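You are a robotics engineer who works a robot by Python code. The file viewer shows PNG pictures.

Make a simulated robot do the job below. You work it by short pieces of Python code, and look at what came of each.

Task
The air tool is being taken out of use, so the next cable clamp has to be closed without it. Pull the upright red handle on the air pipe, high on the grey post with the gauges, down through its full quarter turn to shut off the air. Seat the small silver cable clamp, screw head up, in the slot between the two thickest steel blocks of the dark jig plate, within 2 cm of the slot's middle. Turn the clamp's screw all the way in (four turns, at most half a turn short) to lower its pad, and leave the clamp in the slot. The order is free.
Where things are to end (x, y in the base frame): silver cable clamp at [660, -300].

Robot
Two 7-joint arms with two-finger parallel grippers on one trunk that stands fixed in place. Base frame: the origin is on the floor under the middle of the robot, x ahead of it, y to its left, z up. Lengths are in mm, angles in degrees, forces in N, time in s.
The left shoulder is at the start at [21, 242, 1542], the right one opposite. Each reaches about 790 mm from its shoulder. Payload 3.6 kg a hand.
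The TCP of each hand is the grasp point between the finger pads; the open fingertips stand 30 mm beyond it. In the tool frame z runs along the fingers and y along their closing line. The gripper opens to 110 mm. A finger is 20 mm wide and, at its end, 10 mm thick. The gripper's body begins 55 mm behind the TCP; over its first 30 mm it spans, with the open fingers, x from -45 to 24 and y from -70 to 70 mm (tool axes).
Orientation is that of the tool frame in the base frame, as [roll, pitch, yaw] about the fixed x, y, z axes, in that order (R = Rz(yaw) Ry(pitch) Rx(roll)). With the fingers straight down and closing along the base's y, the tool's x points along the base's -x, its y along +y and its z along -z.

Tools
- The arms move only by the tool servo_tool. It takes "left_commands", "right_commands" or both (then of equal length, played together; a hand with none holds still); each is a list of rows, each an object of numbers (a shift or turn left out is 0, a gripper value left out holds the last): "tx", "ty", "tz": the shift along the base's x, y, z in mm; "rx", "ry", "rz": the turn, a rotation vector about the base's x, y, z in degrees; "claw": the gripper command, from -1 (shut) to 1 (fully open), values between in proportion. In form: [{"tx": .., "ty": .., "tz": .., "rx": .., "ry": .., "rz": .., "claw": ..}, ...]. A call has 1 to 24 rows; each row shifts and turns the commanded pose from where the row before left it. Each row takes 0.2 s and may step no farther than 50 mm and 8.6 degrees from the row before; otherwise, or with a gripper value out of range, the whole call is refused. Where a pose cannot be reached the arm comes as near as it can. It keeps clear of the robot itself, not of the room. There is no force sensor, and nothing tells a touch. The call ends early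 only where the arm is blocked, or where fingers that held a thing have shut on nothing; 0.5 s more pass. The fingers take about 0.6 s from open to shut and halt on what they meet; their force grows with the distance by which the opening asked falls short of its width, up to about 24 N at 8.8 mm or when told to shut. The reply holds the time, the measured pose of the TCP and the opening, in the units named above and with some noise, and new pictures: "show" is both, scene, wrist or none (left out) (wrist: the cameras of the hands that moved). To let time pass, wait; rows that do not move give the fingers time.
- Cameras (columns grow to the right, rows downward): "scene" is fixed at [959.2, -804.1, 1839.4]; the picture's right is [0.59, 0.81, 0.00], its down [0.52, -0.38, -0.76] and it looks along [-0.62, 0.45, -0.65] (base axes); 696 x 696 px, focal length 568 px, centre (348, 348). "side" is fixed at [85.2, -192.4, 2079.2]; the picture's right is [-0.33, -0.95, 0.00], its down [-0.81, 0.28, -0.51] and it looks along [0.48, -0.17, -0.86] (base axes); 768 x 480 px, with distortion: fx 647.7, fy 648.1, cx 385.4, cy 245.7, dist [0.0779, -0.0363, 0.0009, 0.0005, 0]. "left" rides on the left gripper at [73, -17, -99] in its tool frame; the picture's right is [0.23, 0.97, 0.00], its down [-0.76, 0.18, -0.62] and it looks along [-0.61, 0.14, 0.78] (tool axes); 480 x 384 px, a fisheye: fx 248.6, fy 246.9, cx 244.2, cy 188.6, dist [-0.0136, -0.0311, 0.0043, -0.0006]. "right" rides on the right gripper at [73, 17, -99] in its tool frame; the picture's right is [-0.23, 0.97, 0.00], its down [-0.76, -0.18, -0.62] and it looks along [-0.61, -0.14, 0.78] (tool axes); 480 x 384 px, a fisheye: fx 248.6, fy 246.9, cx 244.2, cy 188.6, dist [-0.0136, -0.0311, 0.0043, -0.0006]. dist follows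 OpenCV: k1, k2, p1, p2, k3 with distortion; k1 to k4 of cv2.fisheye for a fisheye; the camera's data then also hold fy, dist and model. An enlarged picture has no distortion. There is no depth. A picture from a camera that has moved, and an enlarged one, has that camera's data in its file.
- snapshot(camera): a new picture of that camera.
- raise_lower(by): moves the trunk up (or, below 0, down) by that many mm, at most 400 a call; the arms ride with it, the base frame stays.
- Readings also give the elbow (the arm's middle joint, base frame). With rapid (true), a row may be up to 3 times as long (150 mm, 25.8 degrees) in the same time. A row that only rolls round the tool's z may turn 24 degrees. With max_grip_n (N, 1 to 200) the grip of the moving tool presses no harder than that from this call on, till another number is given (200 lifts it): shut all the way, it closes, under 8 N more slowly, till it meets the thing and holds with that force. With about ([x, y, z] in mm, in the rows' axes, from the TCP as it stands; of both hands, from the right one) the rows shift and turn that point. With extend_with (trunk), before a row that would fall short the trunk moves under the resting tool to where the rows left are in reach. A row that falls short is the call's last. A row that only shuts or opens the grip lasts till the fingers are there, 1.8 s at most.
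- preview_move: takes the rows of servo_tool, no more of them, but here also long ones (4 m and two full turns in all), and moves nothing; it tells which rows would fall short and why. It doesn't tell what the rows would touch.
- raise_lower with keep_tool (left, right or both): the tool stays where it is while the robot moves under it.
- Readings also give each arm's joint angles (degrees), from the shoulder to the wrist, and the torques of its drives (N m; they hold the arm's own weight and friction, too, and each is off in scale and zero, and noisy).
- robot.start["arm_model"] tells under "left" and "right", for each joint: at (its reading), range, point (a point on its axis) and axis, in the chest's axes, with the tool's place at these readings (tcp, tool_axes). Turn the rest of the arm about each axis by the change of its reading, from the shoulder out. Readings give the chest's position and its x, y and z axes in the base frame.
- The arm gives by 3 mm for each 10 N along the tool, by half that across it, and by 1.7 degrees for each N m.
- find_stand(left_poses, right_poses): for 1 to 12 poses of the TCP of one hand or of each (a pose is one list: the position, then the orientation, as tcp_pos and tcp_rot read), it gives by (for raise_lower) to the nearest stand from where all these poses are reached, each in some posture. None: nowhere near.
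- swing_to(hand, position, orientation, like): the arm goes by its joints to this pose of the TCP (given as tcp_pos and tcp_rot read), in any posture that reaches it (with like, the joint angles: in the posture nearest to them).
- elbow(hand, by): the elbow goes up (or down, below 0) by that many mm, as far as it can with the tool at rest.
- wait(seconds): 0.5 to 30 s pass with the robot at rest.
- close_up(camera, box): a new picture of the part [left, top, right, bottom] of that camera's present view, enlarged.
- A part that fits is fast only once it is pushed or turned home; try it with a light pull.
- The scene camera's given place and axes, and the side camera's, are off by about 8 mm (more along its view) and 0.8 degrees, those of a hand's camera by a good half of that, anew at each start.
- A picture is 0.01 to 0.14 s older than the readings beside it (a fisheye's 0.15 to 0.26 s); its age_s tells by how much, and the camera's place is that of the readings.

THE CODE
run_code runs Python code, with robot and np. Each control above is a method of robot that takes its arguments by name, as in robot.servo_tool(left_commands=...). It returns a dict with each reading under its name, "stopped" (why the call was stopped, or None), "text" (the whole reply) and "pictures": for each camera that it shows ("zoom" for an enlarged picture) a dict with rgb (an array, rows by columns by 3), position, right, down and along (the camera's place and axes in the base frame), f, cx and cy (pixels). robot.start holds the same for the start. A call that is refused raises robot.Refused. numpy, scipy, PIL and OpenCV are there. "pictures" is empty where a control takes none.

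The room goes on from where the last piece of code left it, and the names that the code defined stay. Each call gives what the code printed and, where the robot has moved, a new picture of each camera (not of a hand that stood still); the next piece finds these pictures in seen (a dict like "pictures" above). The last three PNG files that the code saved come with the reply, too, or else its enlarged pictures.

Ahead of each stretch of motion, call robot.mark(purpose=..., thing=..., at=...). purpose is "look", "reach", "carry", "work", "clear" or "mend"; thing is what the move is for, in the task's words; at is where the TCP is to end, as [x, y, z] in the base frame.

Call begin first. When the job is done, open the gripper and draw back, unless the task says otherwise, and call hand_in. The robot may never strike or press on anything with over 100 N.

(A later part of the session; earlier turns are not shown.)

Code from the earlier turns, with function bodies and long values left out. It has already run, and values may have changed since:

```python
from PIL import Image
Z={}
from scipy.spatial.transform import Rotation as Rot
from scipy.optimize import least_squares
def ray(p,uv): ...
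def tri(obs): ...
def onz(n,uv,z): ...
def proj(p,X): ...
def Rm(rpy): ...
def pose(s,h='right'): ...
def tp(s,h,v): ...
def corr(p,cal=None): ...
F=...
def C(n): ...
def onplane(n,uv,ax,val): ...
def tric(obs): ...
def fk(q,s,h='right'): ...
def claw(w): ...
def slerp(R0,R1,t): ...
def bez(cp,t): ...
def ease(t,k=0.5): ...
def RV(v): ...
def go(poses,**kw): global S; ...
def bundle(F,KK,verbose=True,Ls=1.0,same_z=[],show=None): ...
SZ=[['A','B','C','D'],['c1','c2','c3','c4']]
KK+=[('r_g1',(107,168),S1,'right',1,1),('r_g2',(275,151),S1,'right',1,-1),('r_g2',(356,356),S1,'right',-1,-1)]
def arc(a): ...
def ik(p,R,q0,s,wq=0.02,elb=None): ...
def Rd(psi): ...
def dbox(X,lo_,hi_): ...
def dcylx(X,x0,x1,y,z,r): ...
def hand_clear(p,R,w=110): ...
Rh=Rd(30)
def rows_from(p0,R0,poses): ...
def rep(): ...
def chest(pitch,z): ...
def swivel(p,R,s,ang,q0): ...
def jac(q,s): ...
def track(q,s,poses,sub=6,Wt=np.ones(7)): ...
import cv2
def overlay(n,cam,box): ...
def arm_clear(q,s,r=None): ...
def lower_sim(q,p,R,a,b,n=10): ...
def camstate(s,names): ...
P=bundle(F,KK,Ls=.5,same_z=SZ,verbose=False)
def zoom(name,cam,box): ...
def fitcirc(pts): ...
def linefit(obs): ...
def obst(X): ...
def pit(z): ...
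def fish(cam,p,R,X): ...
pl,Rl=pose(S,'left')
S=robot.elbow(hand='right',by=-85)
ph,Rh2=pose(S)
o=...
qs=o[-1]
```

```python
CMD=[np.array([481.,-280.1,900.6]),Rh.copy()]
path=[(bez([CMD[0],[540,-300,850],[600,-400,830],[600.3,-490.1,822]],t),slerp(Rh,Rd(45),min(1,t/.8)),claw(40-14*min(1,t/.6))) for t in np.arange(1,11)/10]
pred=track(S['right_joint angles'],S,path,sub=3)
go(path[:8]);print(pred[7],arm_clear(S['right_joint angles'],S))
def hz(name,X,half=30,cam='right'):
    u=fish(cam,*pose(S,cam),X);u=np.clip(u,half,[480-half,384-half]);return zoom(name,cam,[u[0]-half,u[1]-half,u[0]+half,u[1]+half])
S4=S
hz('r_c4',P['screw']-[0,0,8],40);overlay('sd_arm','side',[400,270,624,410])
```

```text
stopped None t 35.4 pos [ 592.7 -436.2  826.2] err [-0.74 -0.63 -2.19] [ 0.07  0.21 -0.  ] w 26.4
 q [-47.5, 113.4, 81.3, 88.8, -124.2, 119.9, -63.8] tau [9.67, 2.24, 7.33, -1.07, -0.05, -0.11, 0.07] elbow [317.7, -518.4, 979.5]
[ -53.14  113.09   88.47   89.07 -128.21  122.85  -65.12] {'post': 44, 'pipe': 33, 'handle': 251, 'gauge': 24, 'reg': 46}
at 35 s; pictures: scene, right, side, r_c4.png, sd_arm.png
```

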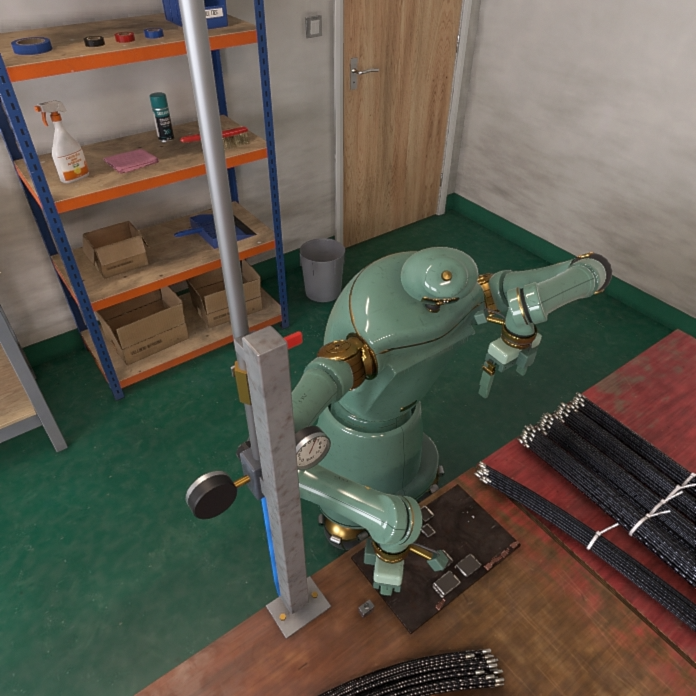

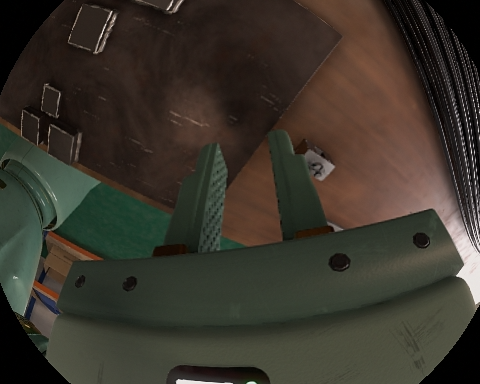

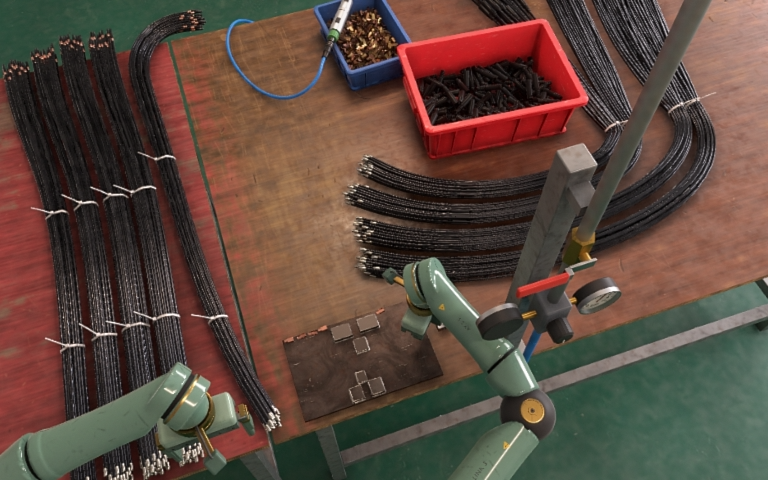

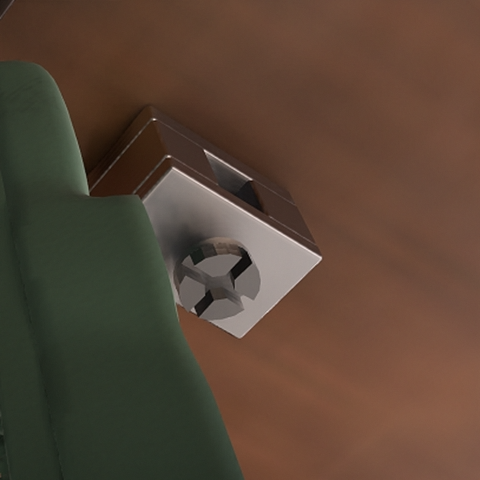

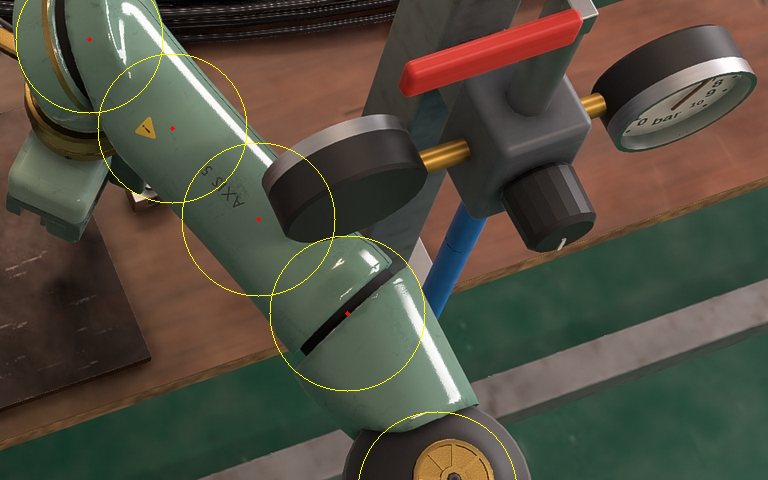

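```python
for k,uv in (('c3',(172,167)),('c4',(323,257)),('c1',(240,339))): print(k,proj(C('r_c4'),P[k]),uv);F[k]+=[('r_c4',uv)]
P=bundle(F,KK,Ls=.5,same_z=SZ,show=['A','c1','c2','c3','c4','screw','bR1','bL2'])
o=track(S['right_joint angles'],S,path[8:]+[([600.3,-490.1,808],Rd(45))])
for q in o: print(q,arm_clear(q,S))
hz('r_f4',tp(S,'right',(0,0,30)),48)
u=proj(corr({**seen['scene'],'cam':'scene'}),[598,-465,785]);zoom('sc_c4','scene',[u[0]-30,u[1]-30,u[0]+30,u[1]+30])
hz('l_c4',[598,-465,785],20,'left');
```

```text
c3 [183.76 167.6 ] (172, 167)
c4 [333.37 259.27] (323, 257)
c1 [250.53 340.32] (240, 339)
{'scene': array([ -0.94,   0.84, -10.9 ,  -0.93,   0.14,  -0.44]), 'side': array([ 0.15, -1.12,  3.12,  0.09, -0.41,  0.51]), 'right': array([ 0.25, -1.12,  9.34,  0.08, -0.56,  0.02]), 'left': array([-0.68, -0.01,  4.67, -0.03, -0.01,  0.1 ])} LWG [30.4   9.68  0.61] [0.27 0.12 0.12] cost 38.7 247
A [ 498.22 -450.36  767.5 ] [0.38 0.41 0.63]
c1 [ 592.25 -502.07  776.49] [0.3  0.32 0.52]
c2 [ 592.35 -476.83  776.51] [0.33 0.34 0.53]
c3 [ 607.65 -476.61  776.52] [0.29 0.31 0.52]
c4 [ 607.65 -502.01  776.46] [0.3  0.32 0.52]
screw [ 599.93 -489.49  783.4 ] [0.34 0.35 0.72]
bR1 [ 641.44 -314.62  780.13] [0.31 0.34 0.69]
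bL2 [ 669.22 -295.49  779.82] [0.37 0.4  0.81]
[ -47.47  112.86   80.31   84.15 -124.53  119.2   -68.64] {'post': 32, 'pipe': 24, 'handle': 253, 'gauge': 26, 'reg': 42}
[ -47.35  112.38   79.35   79.48 -124.76  118.7   -73.6 ] {'post': 19, 'pipe': 16, 'handle': 254, 'gauge': 29, 'reg': 39}
[ -49.41  111.94   79.76   80.1  -123.93  116.22  -72.05] {'post': 19, 'pipe': 15, 'handle': 263, 'gauge': 39, 'reg': 46}
at 35 s; pictures: r_f4.png, sc_c4.png, l_c4.png
```

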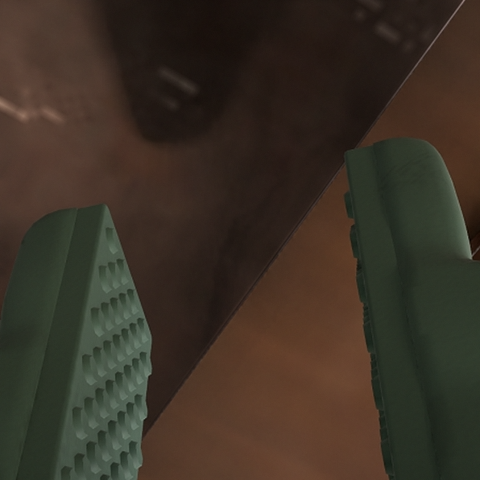

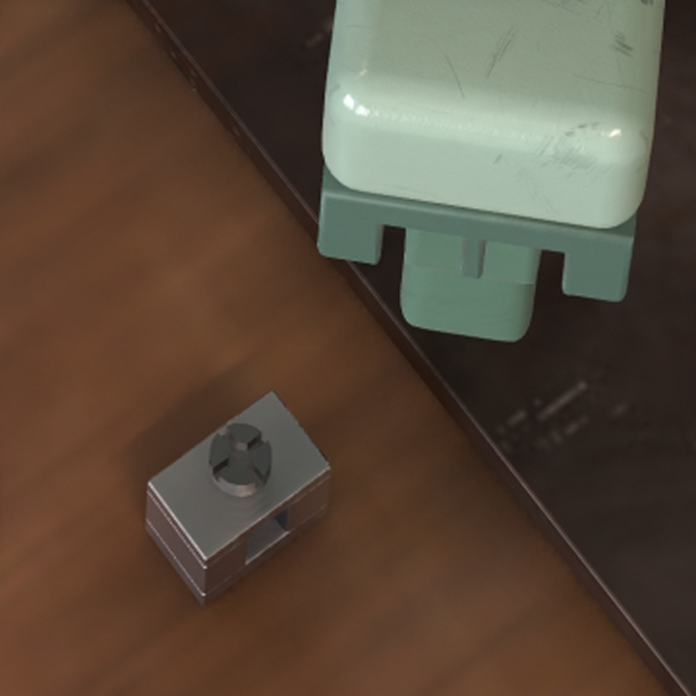

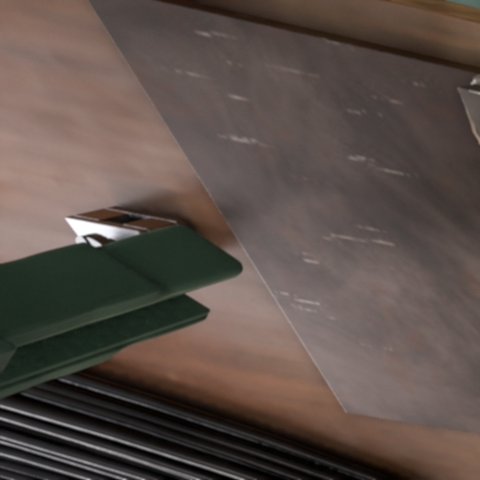

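```python
KK+=[('r_f4',(106,203),S4,'right',1,-1),('r_f4',(151,340),S4,'right',-1,-1),('r_f4',(344,151),S4,'right',1,1)]
go([([597,-456,826],Rd(45)),([599.5,-476,823],Rd(45)),([600,-489.4,819],Rd(45))]);print(arm_clear(S['right_joint angles'],S))
S5=S
hz('r_c5',P['screw']-[0,0,3],42)
hz('l_c5',[600,-489,785],15,'left');
u=proj(corr({**seen['scene'],'cam':'scene'}),[600,-489,785]);zoom('sc_c5','scene',[u[0]-30,u[1]-30,u[0]+30,u[1]+30])
for k in ('c1','c2','c3','c4','screw'):print(k,proj(C('r_c5'),P[k]),proj(C('l_c5'),P[k]))
```

```text
stopped None t 36.4 pos [ 599.  -489.6  819.6] err [-1.  -0.2  0.6] [ 0.14  0.14 -0.  ] w 26.4
 q [-46.2, 112.4, 77.4, 79.6, -123.4, 117.7, -73.0] tau [9.69, 2.39, 6.66, -0.79, -0.01, -0.1, 0.11] elbow [313.0, -518.4, 976.4]
{'post': 19, 'pipe': 16, 'handle': 254, 'gauge': 29, 'reg': 38}
c1 [294.5  337.39] [ 79.7  198.39]
c2 [105.38 234.33] [169.64 215.94]
c3 [172.6  121.16] [199.97 259.33]
c4 [370.16 236.01] [112.7  242.89]
screw [237.92 266.11] [113.94 235.86]
at 36 s; pictures: scene, right, side, r_c5.png, l_c5.png, sc_c5.png
```

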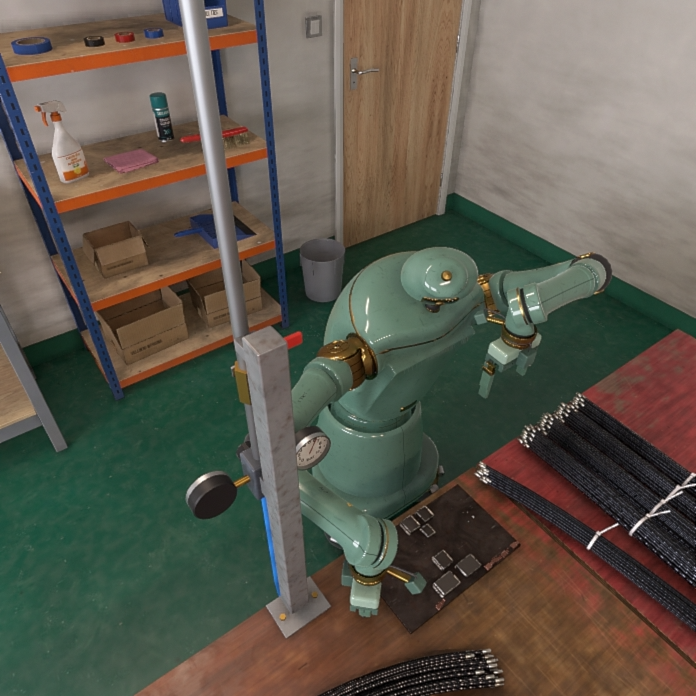

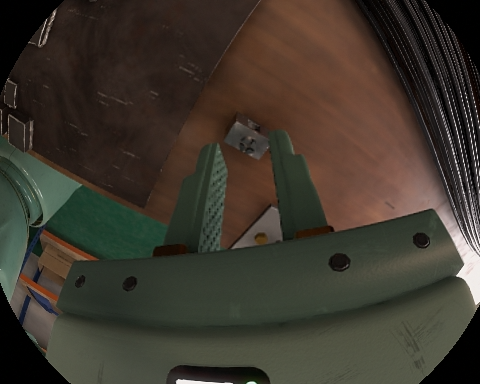

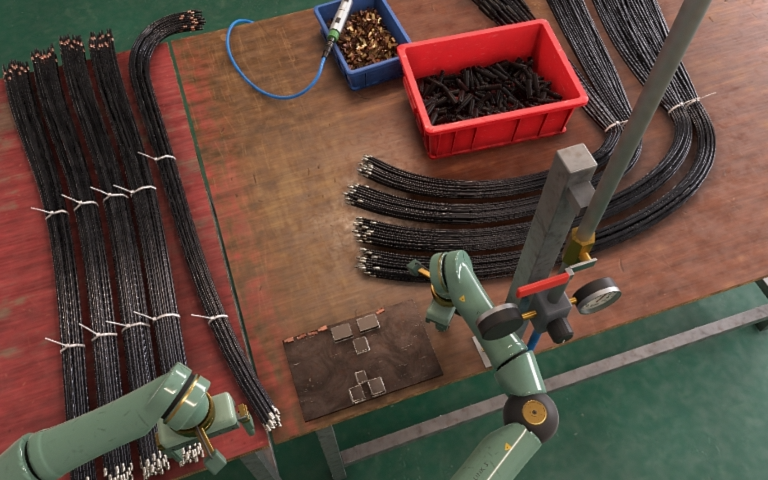

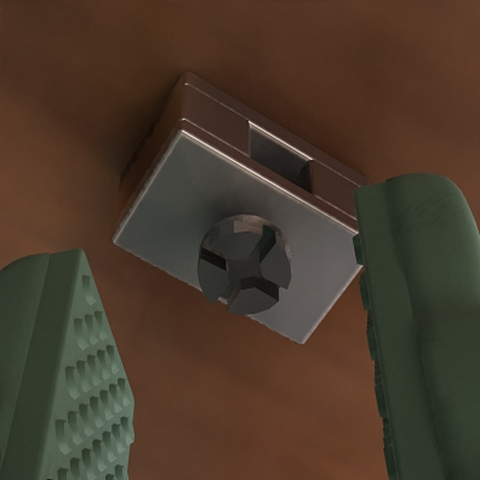

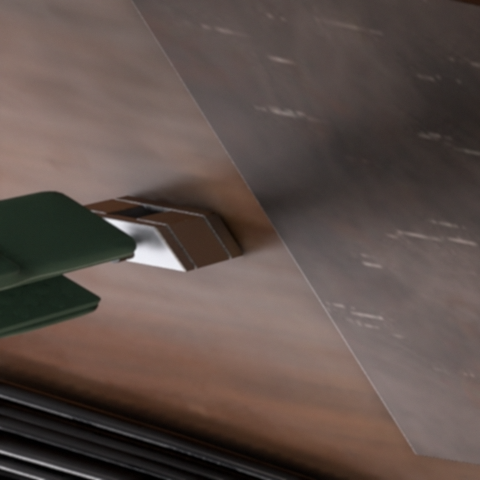

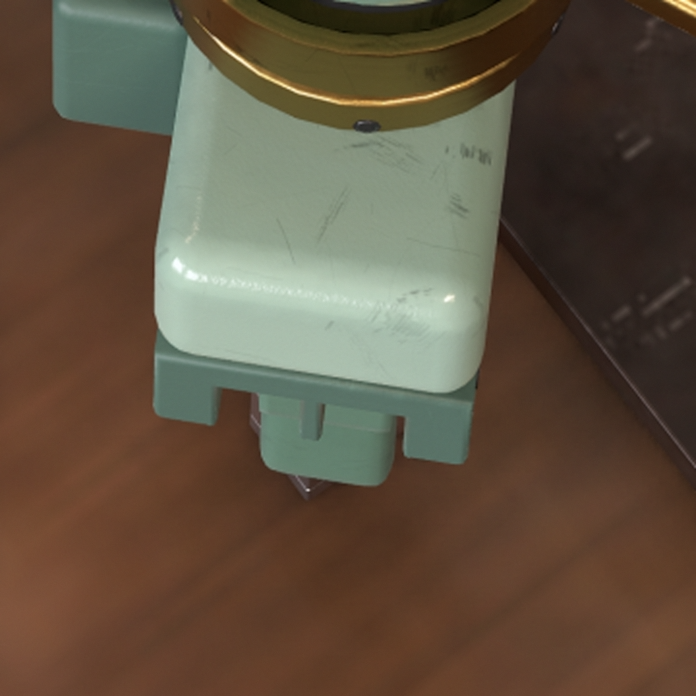

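```python
for k,uv in (('c1',(302,345)),('c2',(112,241)),('c3',(181,130)),('screw',(243,273))): F[k]+=[('r_c5',uv)]
F['screw']+=[('r_c4',(218,284))]
P=bundle(F,KK,Ls=.5,same_z=SZ,show=['A','c1','c2','c3','c4','screw','bR1','bL2'])
for n in ('r_c2','r_c4','r_c5'):
    for k in ('c1','c3'):
        uv=dict(F[k])[n];print(n,k,proj(C(n),P[k])-uv,onplane(n,uv,2,P[k][2]))
print(tric([('r_c4',(172,167)),('r_c5',(181,130))]),tric([('r_c4',(240,339)),('r_c5',(302,345))]))
def draw(n,pts,circ=[],scale=2):
    im=cv2.resize(Z[n]['rgb'],None,fx=scale,fy=scale,interpolation=cv2.INTER_CUBIC);p=C(n)
    im=(255*(im/255.)**0.7).astype(np.uint8)
    for X in pts: cv2.circle(im,tuple(int(round(v)) for v in (proj(p,X)+.5)*scale),2,(255,0,0),-1)
    for c,r in circ:
        for a in np.arange(0,360,10): cv2.circle(im,tuple(int(round(v)) for v in (proj(p,np.array(c)+[r*np.cos(np.radians(a)),r*np.sin(np.radians(a)),0])+.5)*scale),1,(255,255,0),-1)
    Image.fromarray(im).save(n+'_o.png')
def fpts(s): return [tp(s,'right',(a*9.7,b*(s['right_grip_width']/2+.6),30.3)) for a in(1,-1) for b in(1,-1)]
cc=np.mean([P[k] for k in('c1','c2','c3','c4')],0);print(cc)
draw('r_c5',[P[k] for k in('c1','c2','c3','c4')]+fpts(S),[(cc+[0,0,6.9],5),(cc+[0,0,2.9],5)])
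draw('l_c5',[P[k] for k in('c1','c2','c3','c4')]+fpts(S))
```

```text
{'scene': array([ -0.89,   0.92, -11.28,  -0.92,   0.12,  -0.41]), 'side': array([-0.44, -1.08,  3.13,  0.09, -0.36,  0.54]), 'right': array([ 0.18, -1.05,  9.15,  0.07, -0.59,  0.13]), 'left': array([-0.74, -0.03,  4.64, -0.03, -0.04,  0.13])} LWG [30.24  9.71  0.64] [0.26 0.11 0.11] cost 56.5 263
  big ('C', 'r_jig') [ 1.24 -2.36]
  big ('c1', 'r_c4') [2.39 1.31]
  big ('c3', 'r_c4') [2.48 1.16]
  big ('screw', 'r_c4') [2.27 1.74]
A [ 497.92 -450.58  767.6 ] [0.37 0.39 0.59]
c1 [ 591.94 -502.6   776.51] [0.27 0.27 0.47]
c2 [ 592.07 -477.38  776.53] [0.28 0.26 0.47]
c3 [ 607.37 -477.15  776.52] [0.26 0.25 0.47]
c4 [ 607.38 -502.37  776.45] [0.28 0.29 0.47]
screw [ 599.5  -489.77  782.83] [0.27 0.26 0.55]
bR1 [ 641.37 -315.02  780.26] [0.29 0.31 0.64]
bL2 [ 669.08 -295.94  779.88] [0.35 0.37 0.78]
r_c2 c1 [-1.1   0.24] [ 592.24 -503.15  776.51]
r_c2 c3 [-1.07  1.1 ] [ 607.93 -477.21  776.52]
r_c4 c1 [6.36 3.48] [ 591.92 -501.47  776.51]
r_c4 c3 [7.04 3.3 ] [ 607.27 -476.11  776.52]
r_c5 c1 [-4.13 -4.34] [ 591.69 -503.34  776.51]
r_c5 c3 [-4.42 -4.4 ] [ 607.19 -477.79  776.52]
(array([ 605.68, -478.56,  772.13]), array([0.17, 0.17])) (array([ 589.61, -505.02,  771.79]), array([0.26, 0.26]))
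[ 599.69 -489.87  776.5 ]
at 36 s; pictures: r_c5_o.png, l_c5_o.png
```

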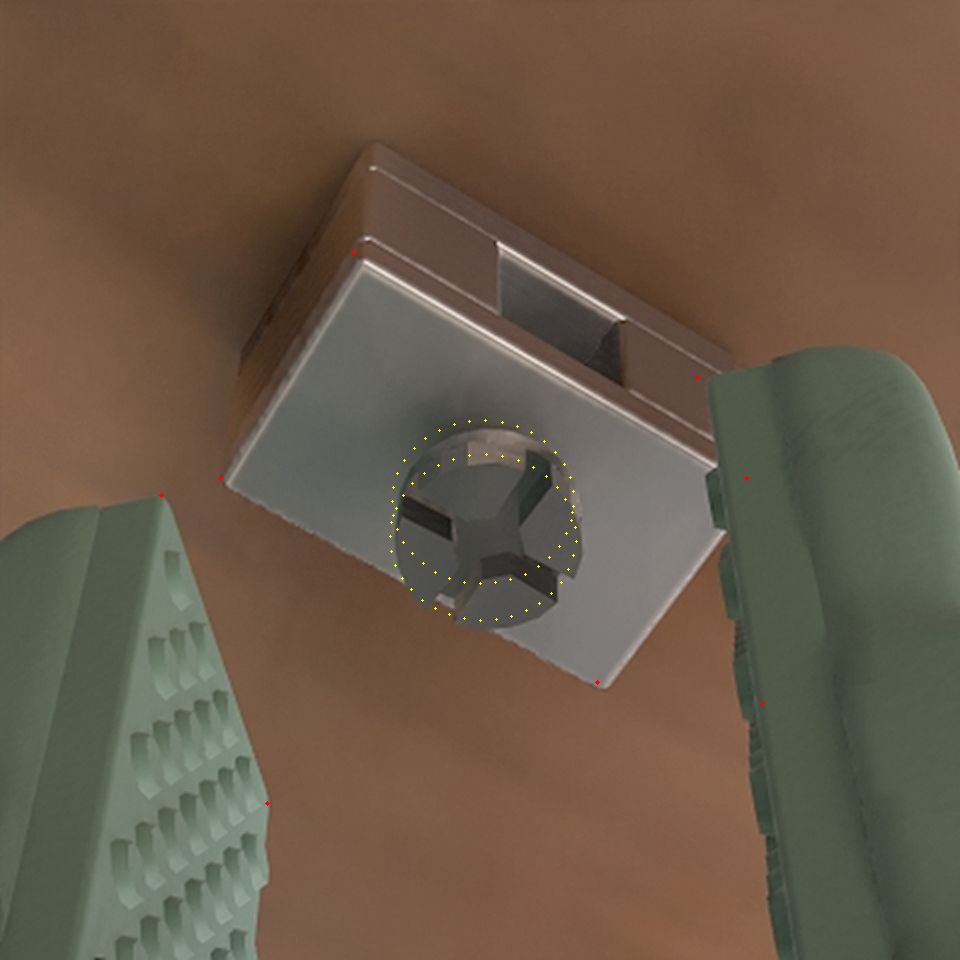

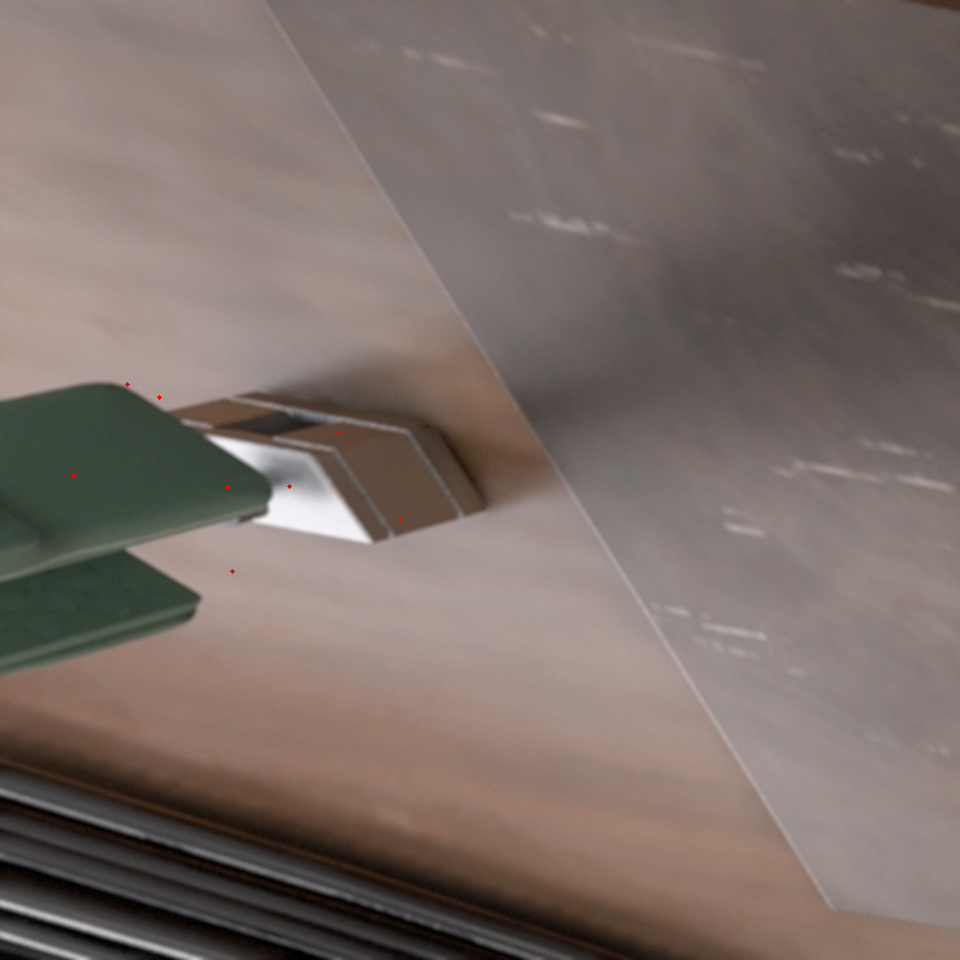

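```python
go([([600.2,-490,813],Rd(45),claw(22)),([600.3,-490.3,808.8],Rd(45),claw(22))]);print(arm_clear(S['right_joint angles'],S))
S6=S
hz('r_c6',P['screw']-[0,0,3],42)
hz('l_c6',[600,-489,785],10,'left');
print(Z['r_c6']['pos0']-Z['r_c6']['position'],Z['r_c5']['pos0']-Z['r_c5']['position'],Z['r_c4']['pos0']-Z['r_c4']['position'])
draw('r_c6',[P[k] for k in('c1','c2','c3','c4')]+fpts(S),[(cc+[0,0,6.9],5),(cc+[0,0,2.9],5)])
draw('l_c6',[P[k] for k in('c1','c2','c3','c4')]+fpts(S))
```

```text
stopped None t 37.1 pos [ 599.6 -492.1  807.9] err [-0.7 -1.8 -0.9] [ 0.07  0.21 -0.  ] w 22.1
 q [-47.5, 112.1, 77.3, 79.8, -122.7, 115.8, -72.1] tau [9.98, 2.43, 6.65, -0.82, 0.08, -0.04, 0.11] elbow [314.2, -520.4, 976.7]
{'post': 18, 'pipe': 15, 'handle': 260, 'gauge': 36, 'reg': 43}
[1.29 0.72 1.29] [1.02 0.25 0.06] [0.99 0.12 1.19]
at 37 s; pictures: scene, right, side, l_c6.png, r_c6_o.png, l_c6_o.png
```

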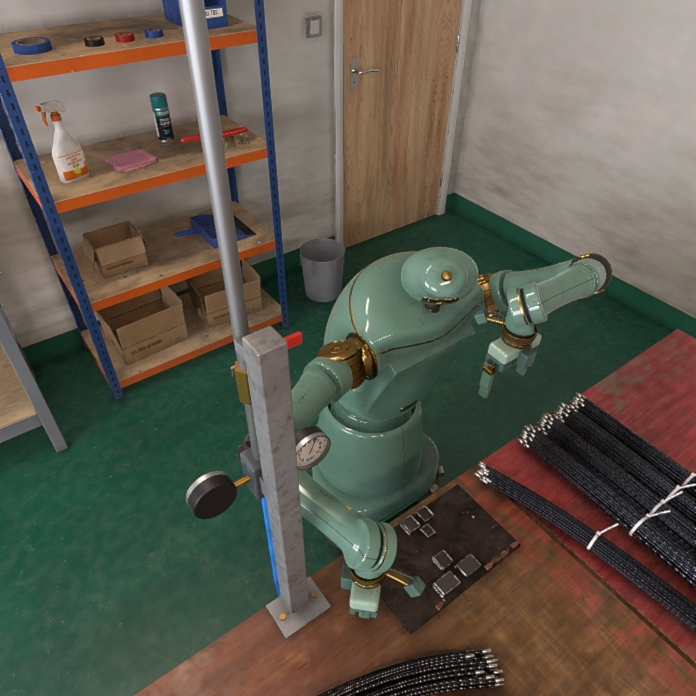

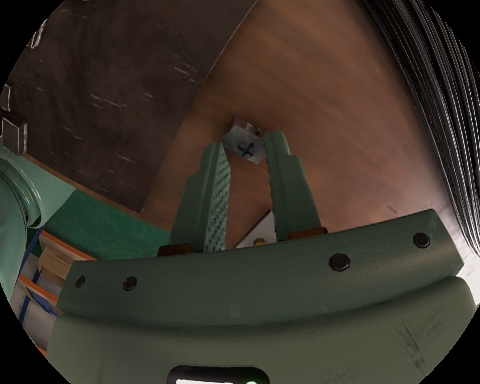

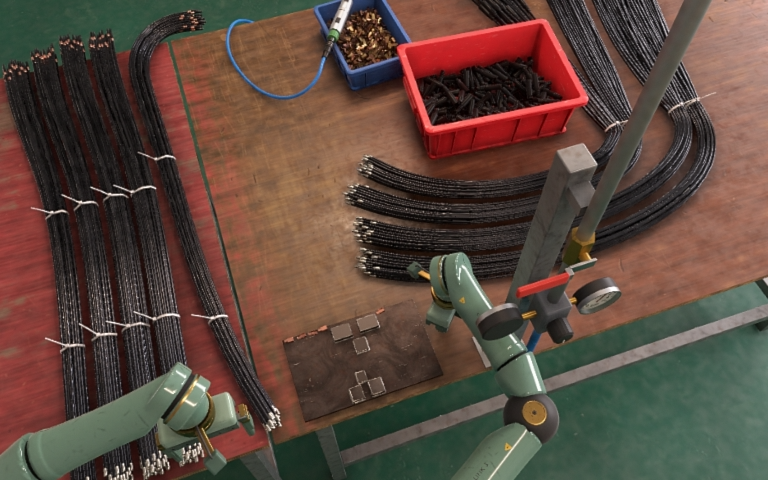

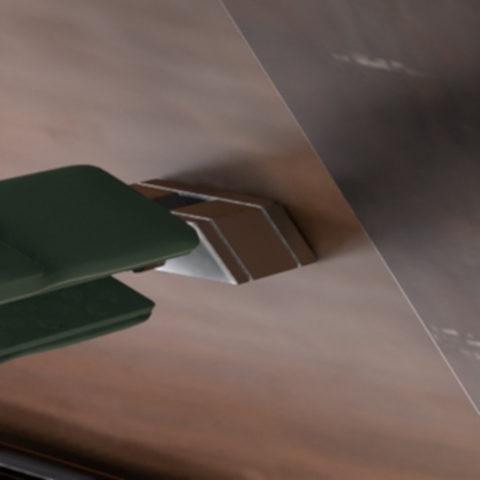

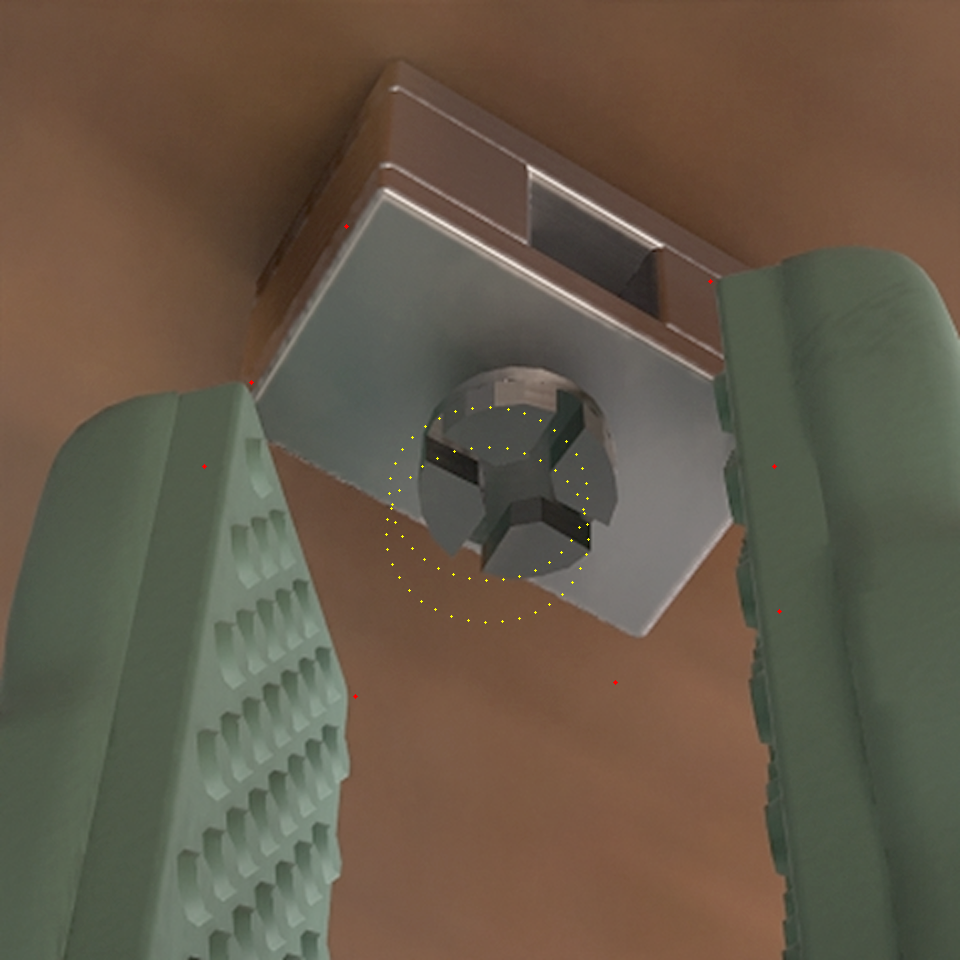

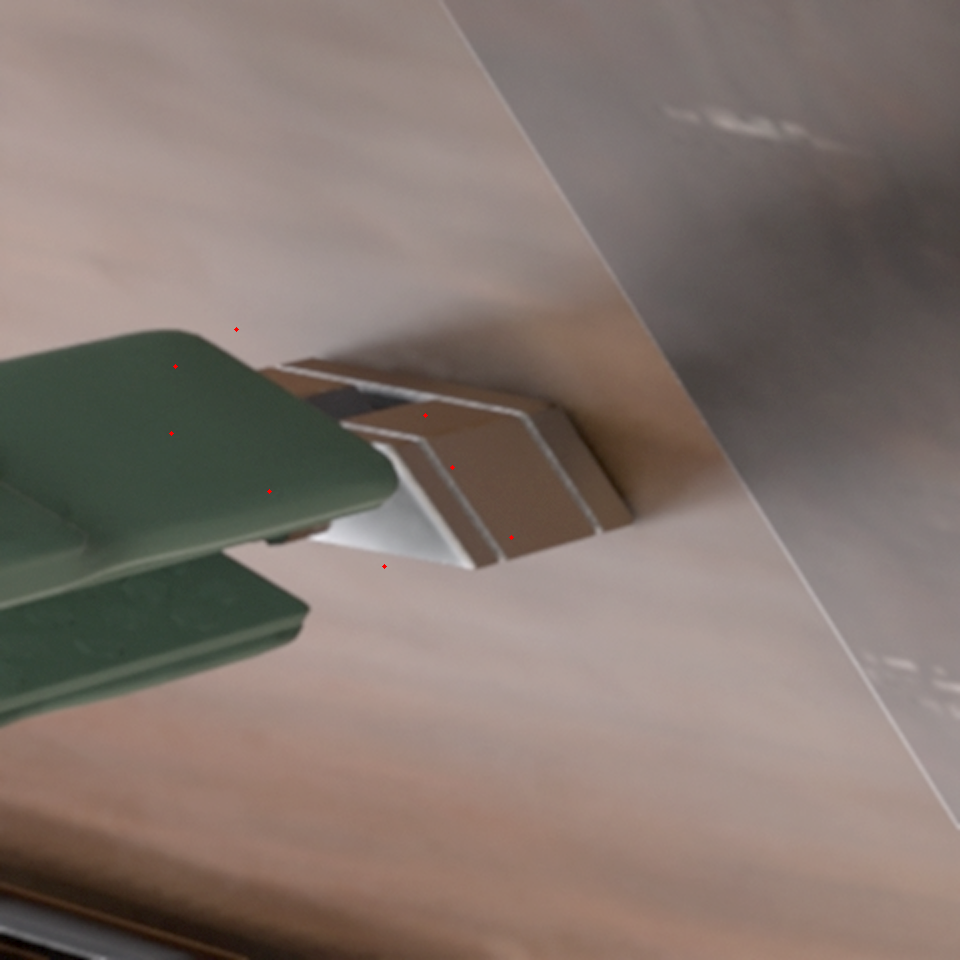

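```python
def settle():
    global S
    S=robot.wait(seconds=0.5);p,R=pose(S)
    print('settled t',S['clock'],'pos',p,'err',p-CMD[0],np.degrees(Rot.from_matrix(R@CMD[1].T).as_rotvec()),'w',S['right_grip_width'],'tau',S['right_joint torques'])
settle()
S6=S
hz('r_c6',P['screw']-[0,0,3],42)
hz('l_c6',[600,-489,785],10,'left');
print(Z['r_c6']['pos0']-Z['r_c6']['position'])
draw('r_c6',[P[k] for k in('c1','c2','c3','c4')]+fpts(S),[(cc+[0,0,6.9],5),(cc+[0,0,2.9],5)])
draw('l_c6',[P[k] for k in('c1','c2','c3','c4')]+fpts(S))
```

```text
settled t 37.6 pos [ 599.6 -492.1  808.2] err [-0.7 -1.8 -0.6] [ 0.14  0.14 -0.  ] w 22.1 tau [10.64, 2.87, 6.93, -1.11, 0.02, -0.01, 0.07]
[1.22 0.85 1.36]
at 38 s; pictures: scene, side, l_c6.png, r_c6_o.png, l_c6_o.png
```

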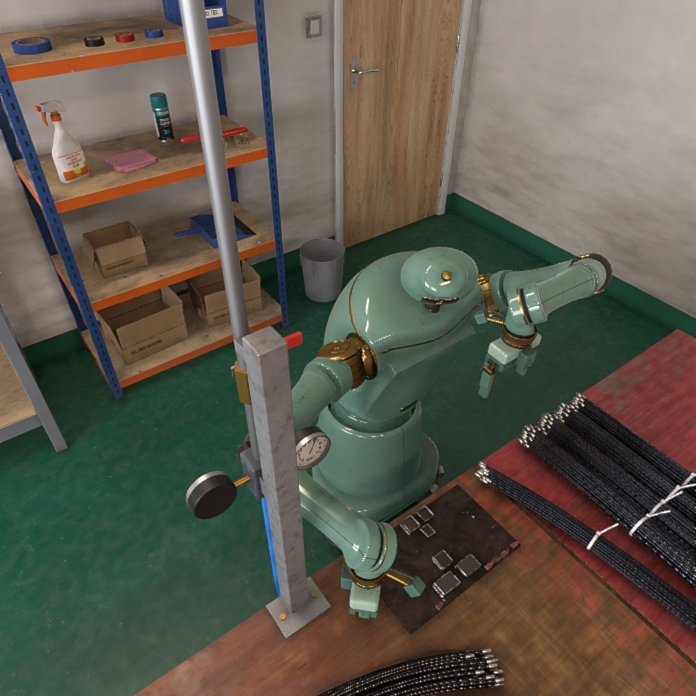

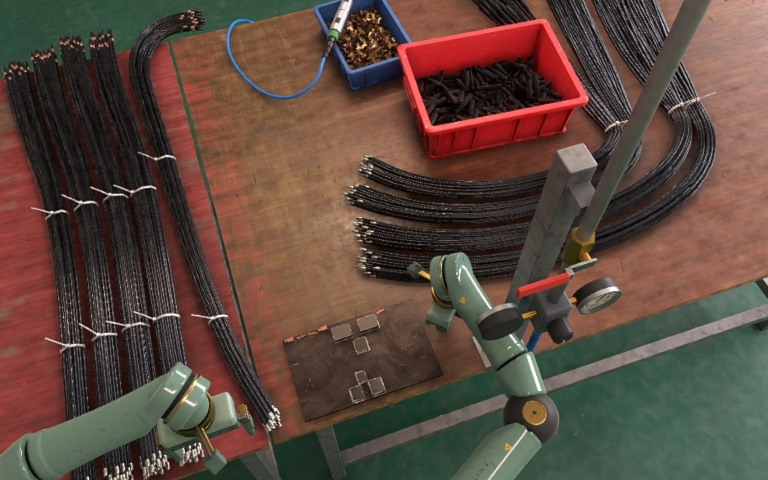

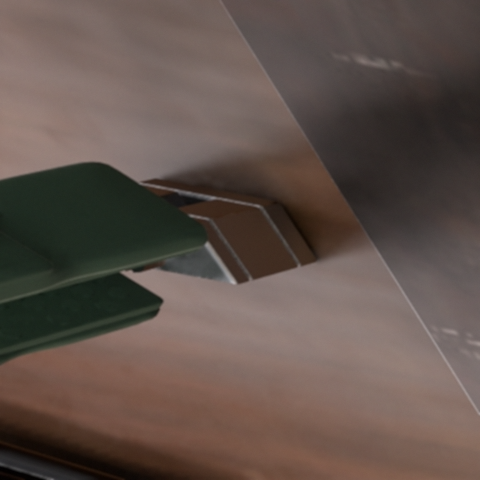

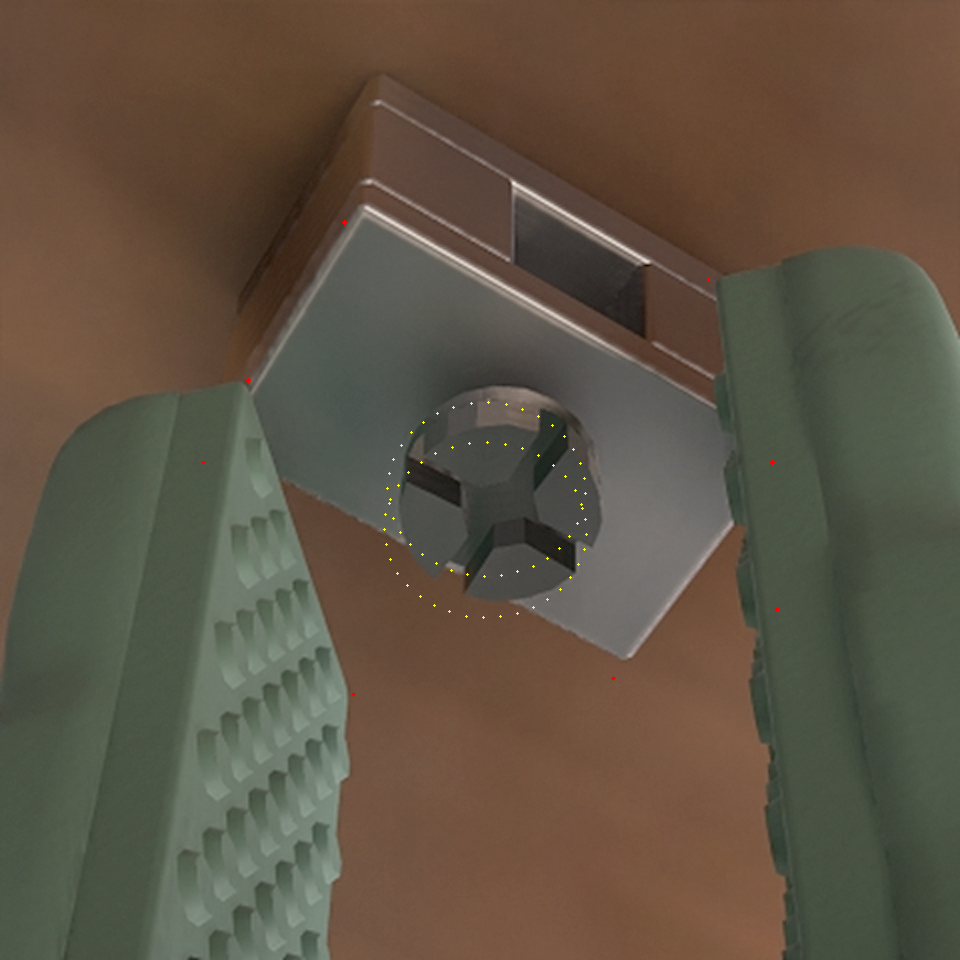

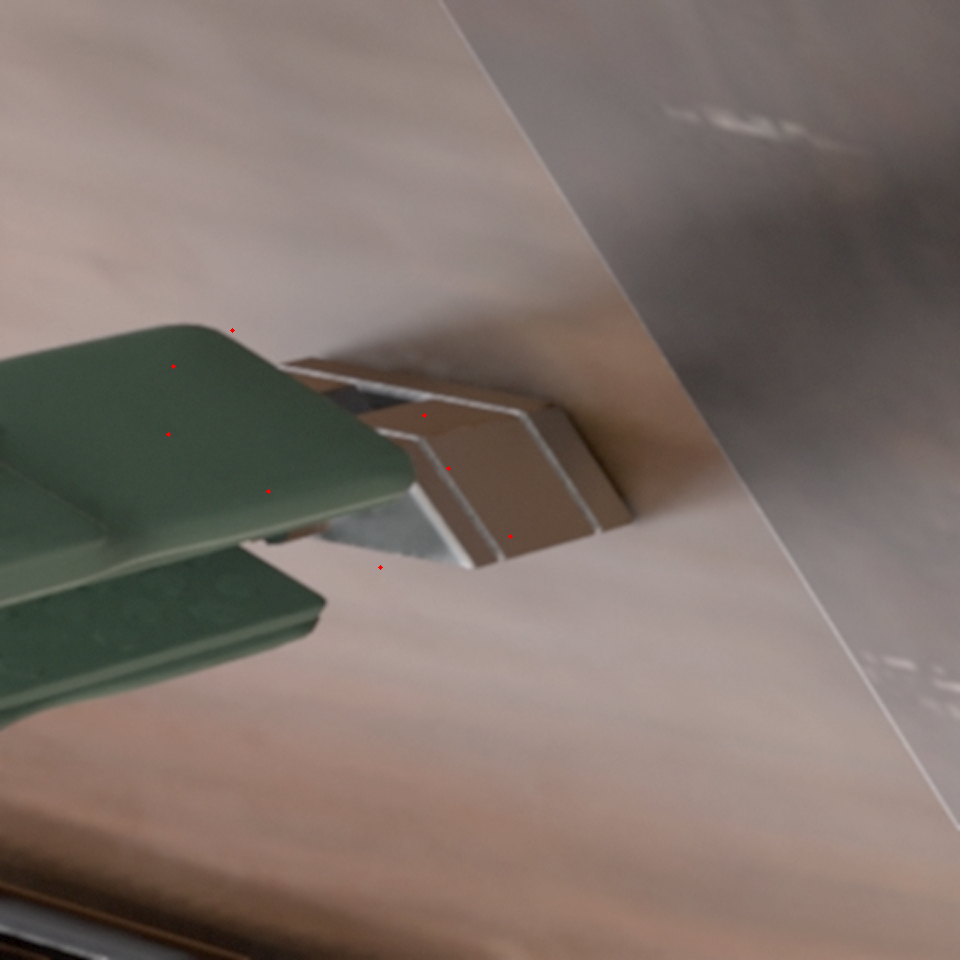

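```python
def local(rn,robs,ln,lobs,lfing,s):
    def f(x):
        p=dict(C(rn));p['position']=p['position']+x[:3];r=[proj(p,X)-(np.array(uv)/2-.5) for X,uv in robs]
        p=C(ln);r+=[proj(p,X)+x[3:]-(np.array(uv)/2-.5) for X,uv in lobs]
        r+=[proj(p,fpts(s)[i]+x[:3])+x[3:]-(np.array(uv)/2-.5) for i,uv in lfing]
        return np.concatenate(r)
    so=least_squares(f,np.zeros(5));print('delta',so.x,'res',so.fun);return pose(s)[0]+so.x[:3]
print([ (proj(C('l_c6'),X)+.5)*2 for X in fpts(S)])
pt=local('r_c6',[(P['c3'],(364,206)),(P['c1'],(628,660))],'l_c6',[(P['c3'],(472,568))],[(0,(326,601))],S)
print(pt,'tip above body',pt[2]-30.3-cc[2],'xy off',pt[:2]-cc[:2])
```

```text
[array([380.23, 566.59]), array([447.71, 468.34]), array([167.59, 434.21]), array([232.19, 329.67])]
delta [ -0.43   0.76   1.89 -19.32  15.69] res [ 0.06  0.01 -0.18 -0.47 -0.53 -0.23  0.53  0.23]
[ 599.17 -491.34  810.09] tip above body 3.292130522666639 xy off [-0.52 -1.47]
at 38 s; pictures: none, as the robot has not moved
```

```python
pg=CMD[0]+[0.5,1.5,-1.2]
go([(pg,Rd(45),claw(17)),(pg,Rd(45),claw(17)),(pg,Rd(45),-1)]);settle()
S7=S
hz('r_c7',P['screw']-[0,0,3],42)
hz('l_c7',[600,-489,785],10,'left');
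draw('r_c7',[P[k] for k in('c1','c2','c3','c4')]+fpts(S),[(cc+[0,0,6.9],5)])
draw('l_c7',[P[k] for k in('c1','c2','c3','c4')]+fpts(S))
```

```text
stopped None t 38.8 pos [ 600.7 -490.4  808.9] err [-0.1 -1.6  1.3] [ 0.14  0.14 -0.  ] w 9.1
 q [-47.6, 112.3, 77.2, 79.8, -122.5, 115.5, -71.7] tau [9.25, 2.41, 5.7, -0.79, 0.06, 0.09, 0.06] elbow [312.0, -518.8, 974.5]
settled t 39.3 pos [ 600.6 -490.4  808.9] err [-0.2 -1.6  1.3] [ 0.14  0.14 -0.  ] w 9.1 tau [9.0, 2.19, 5.66, -1.02, 0.03, 0.08, 0.07]
at 39 s; pictures: scene, right, side, l_c7.png, r_c7_o.png, l_c7_o.png
```

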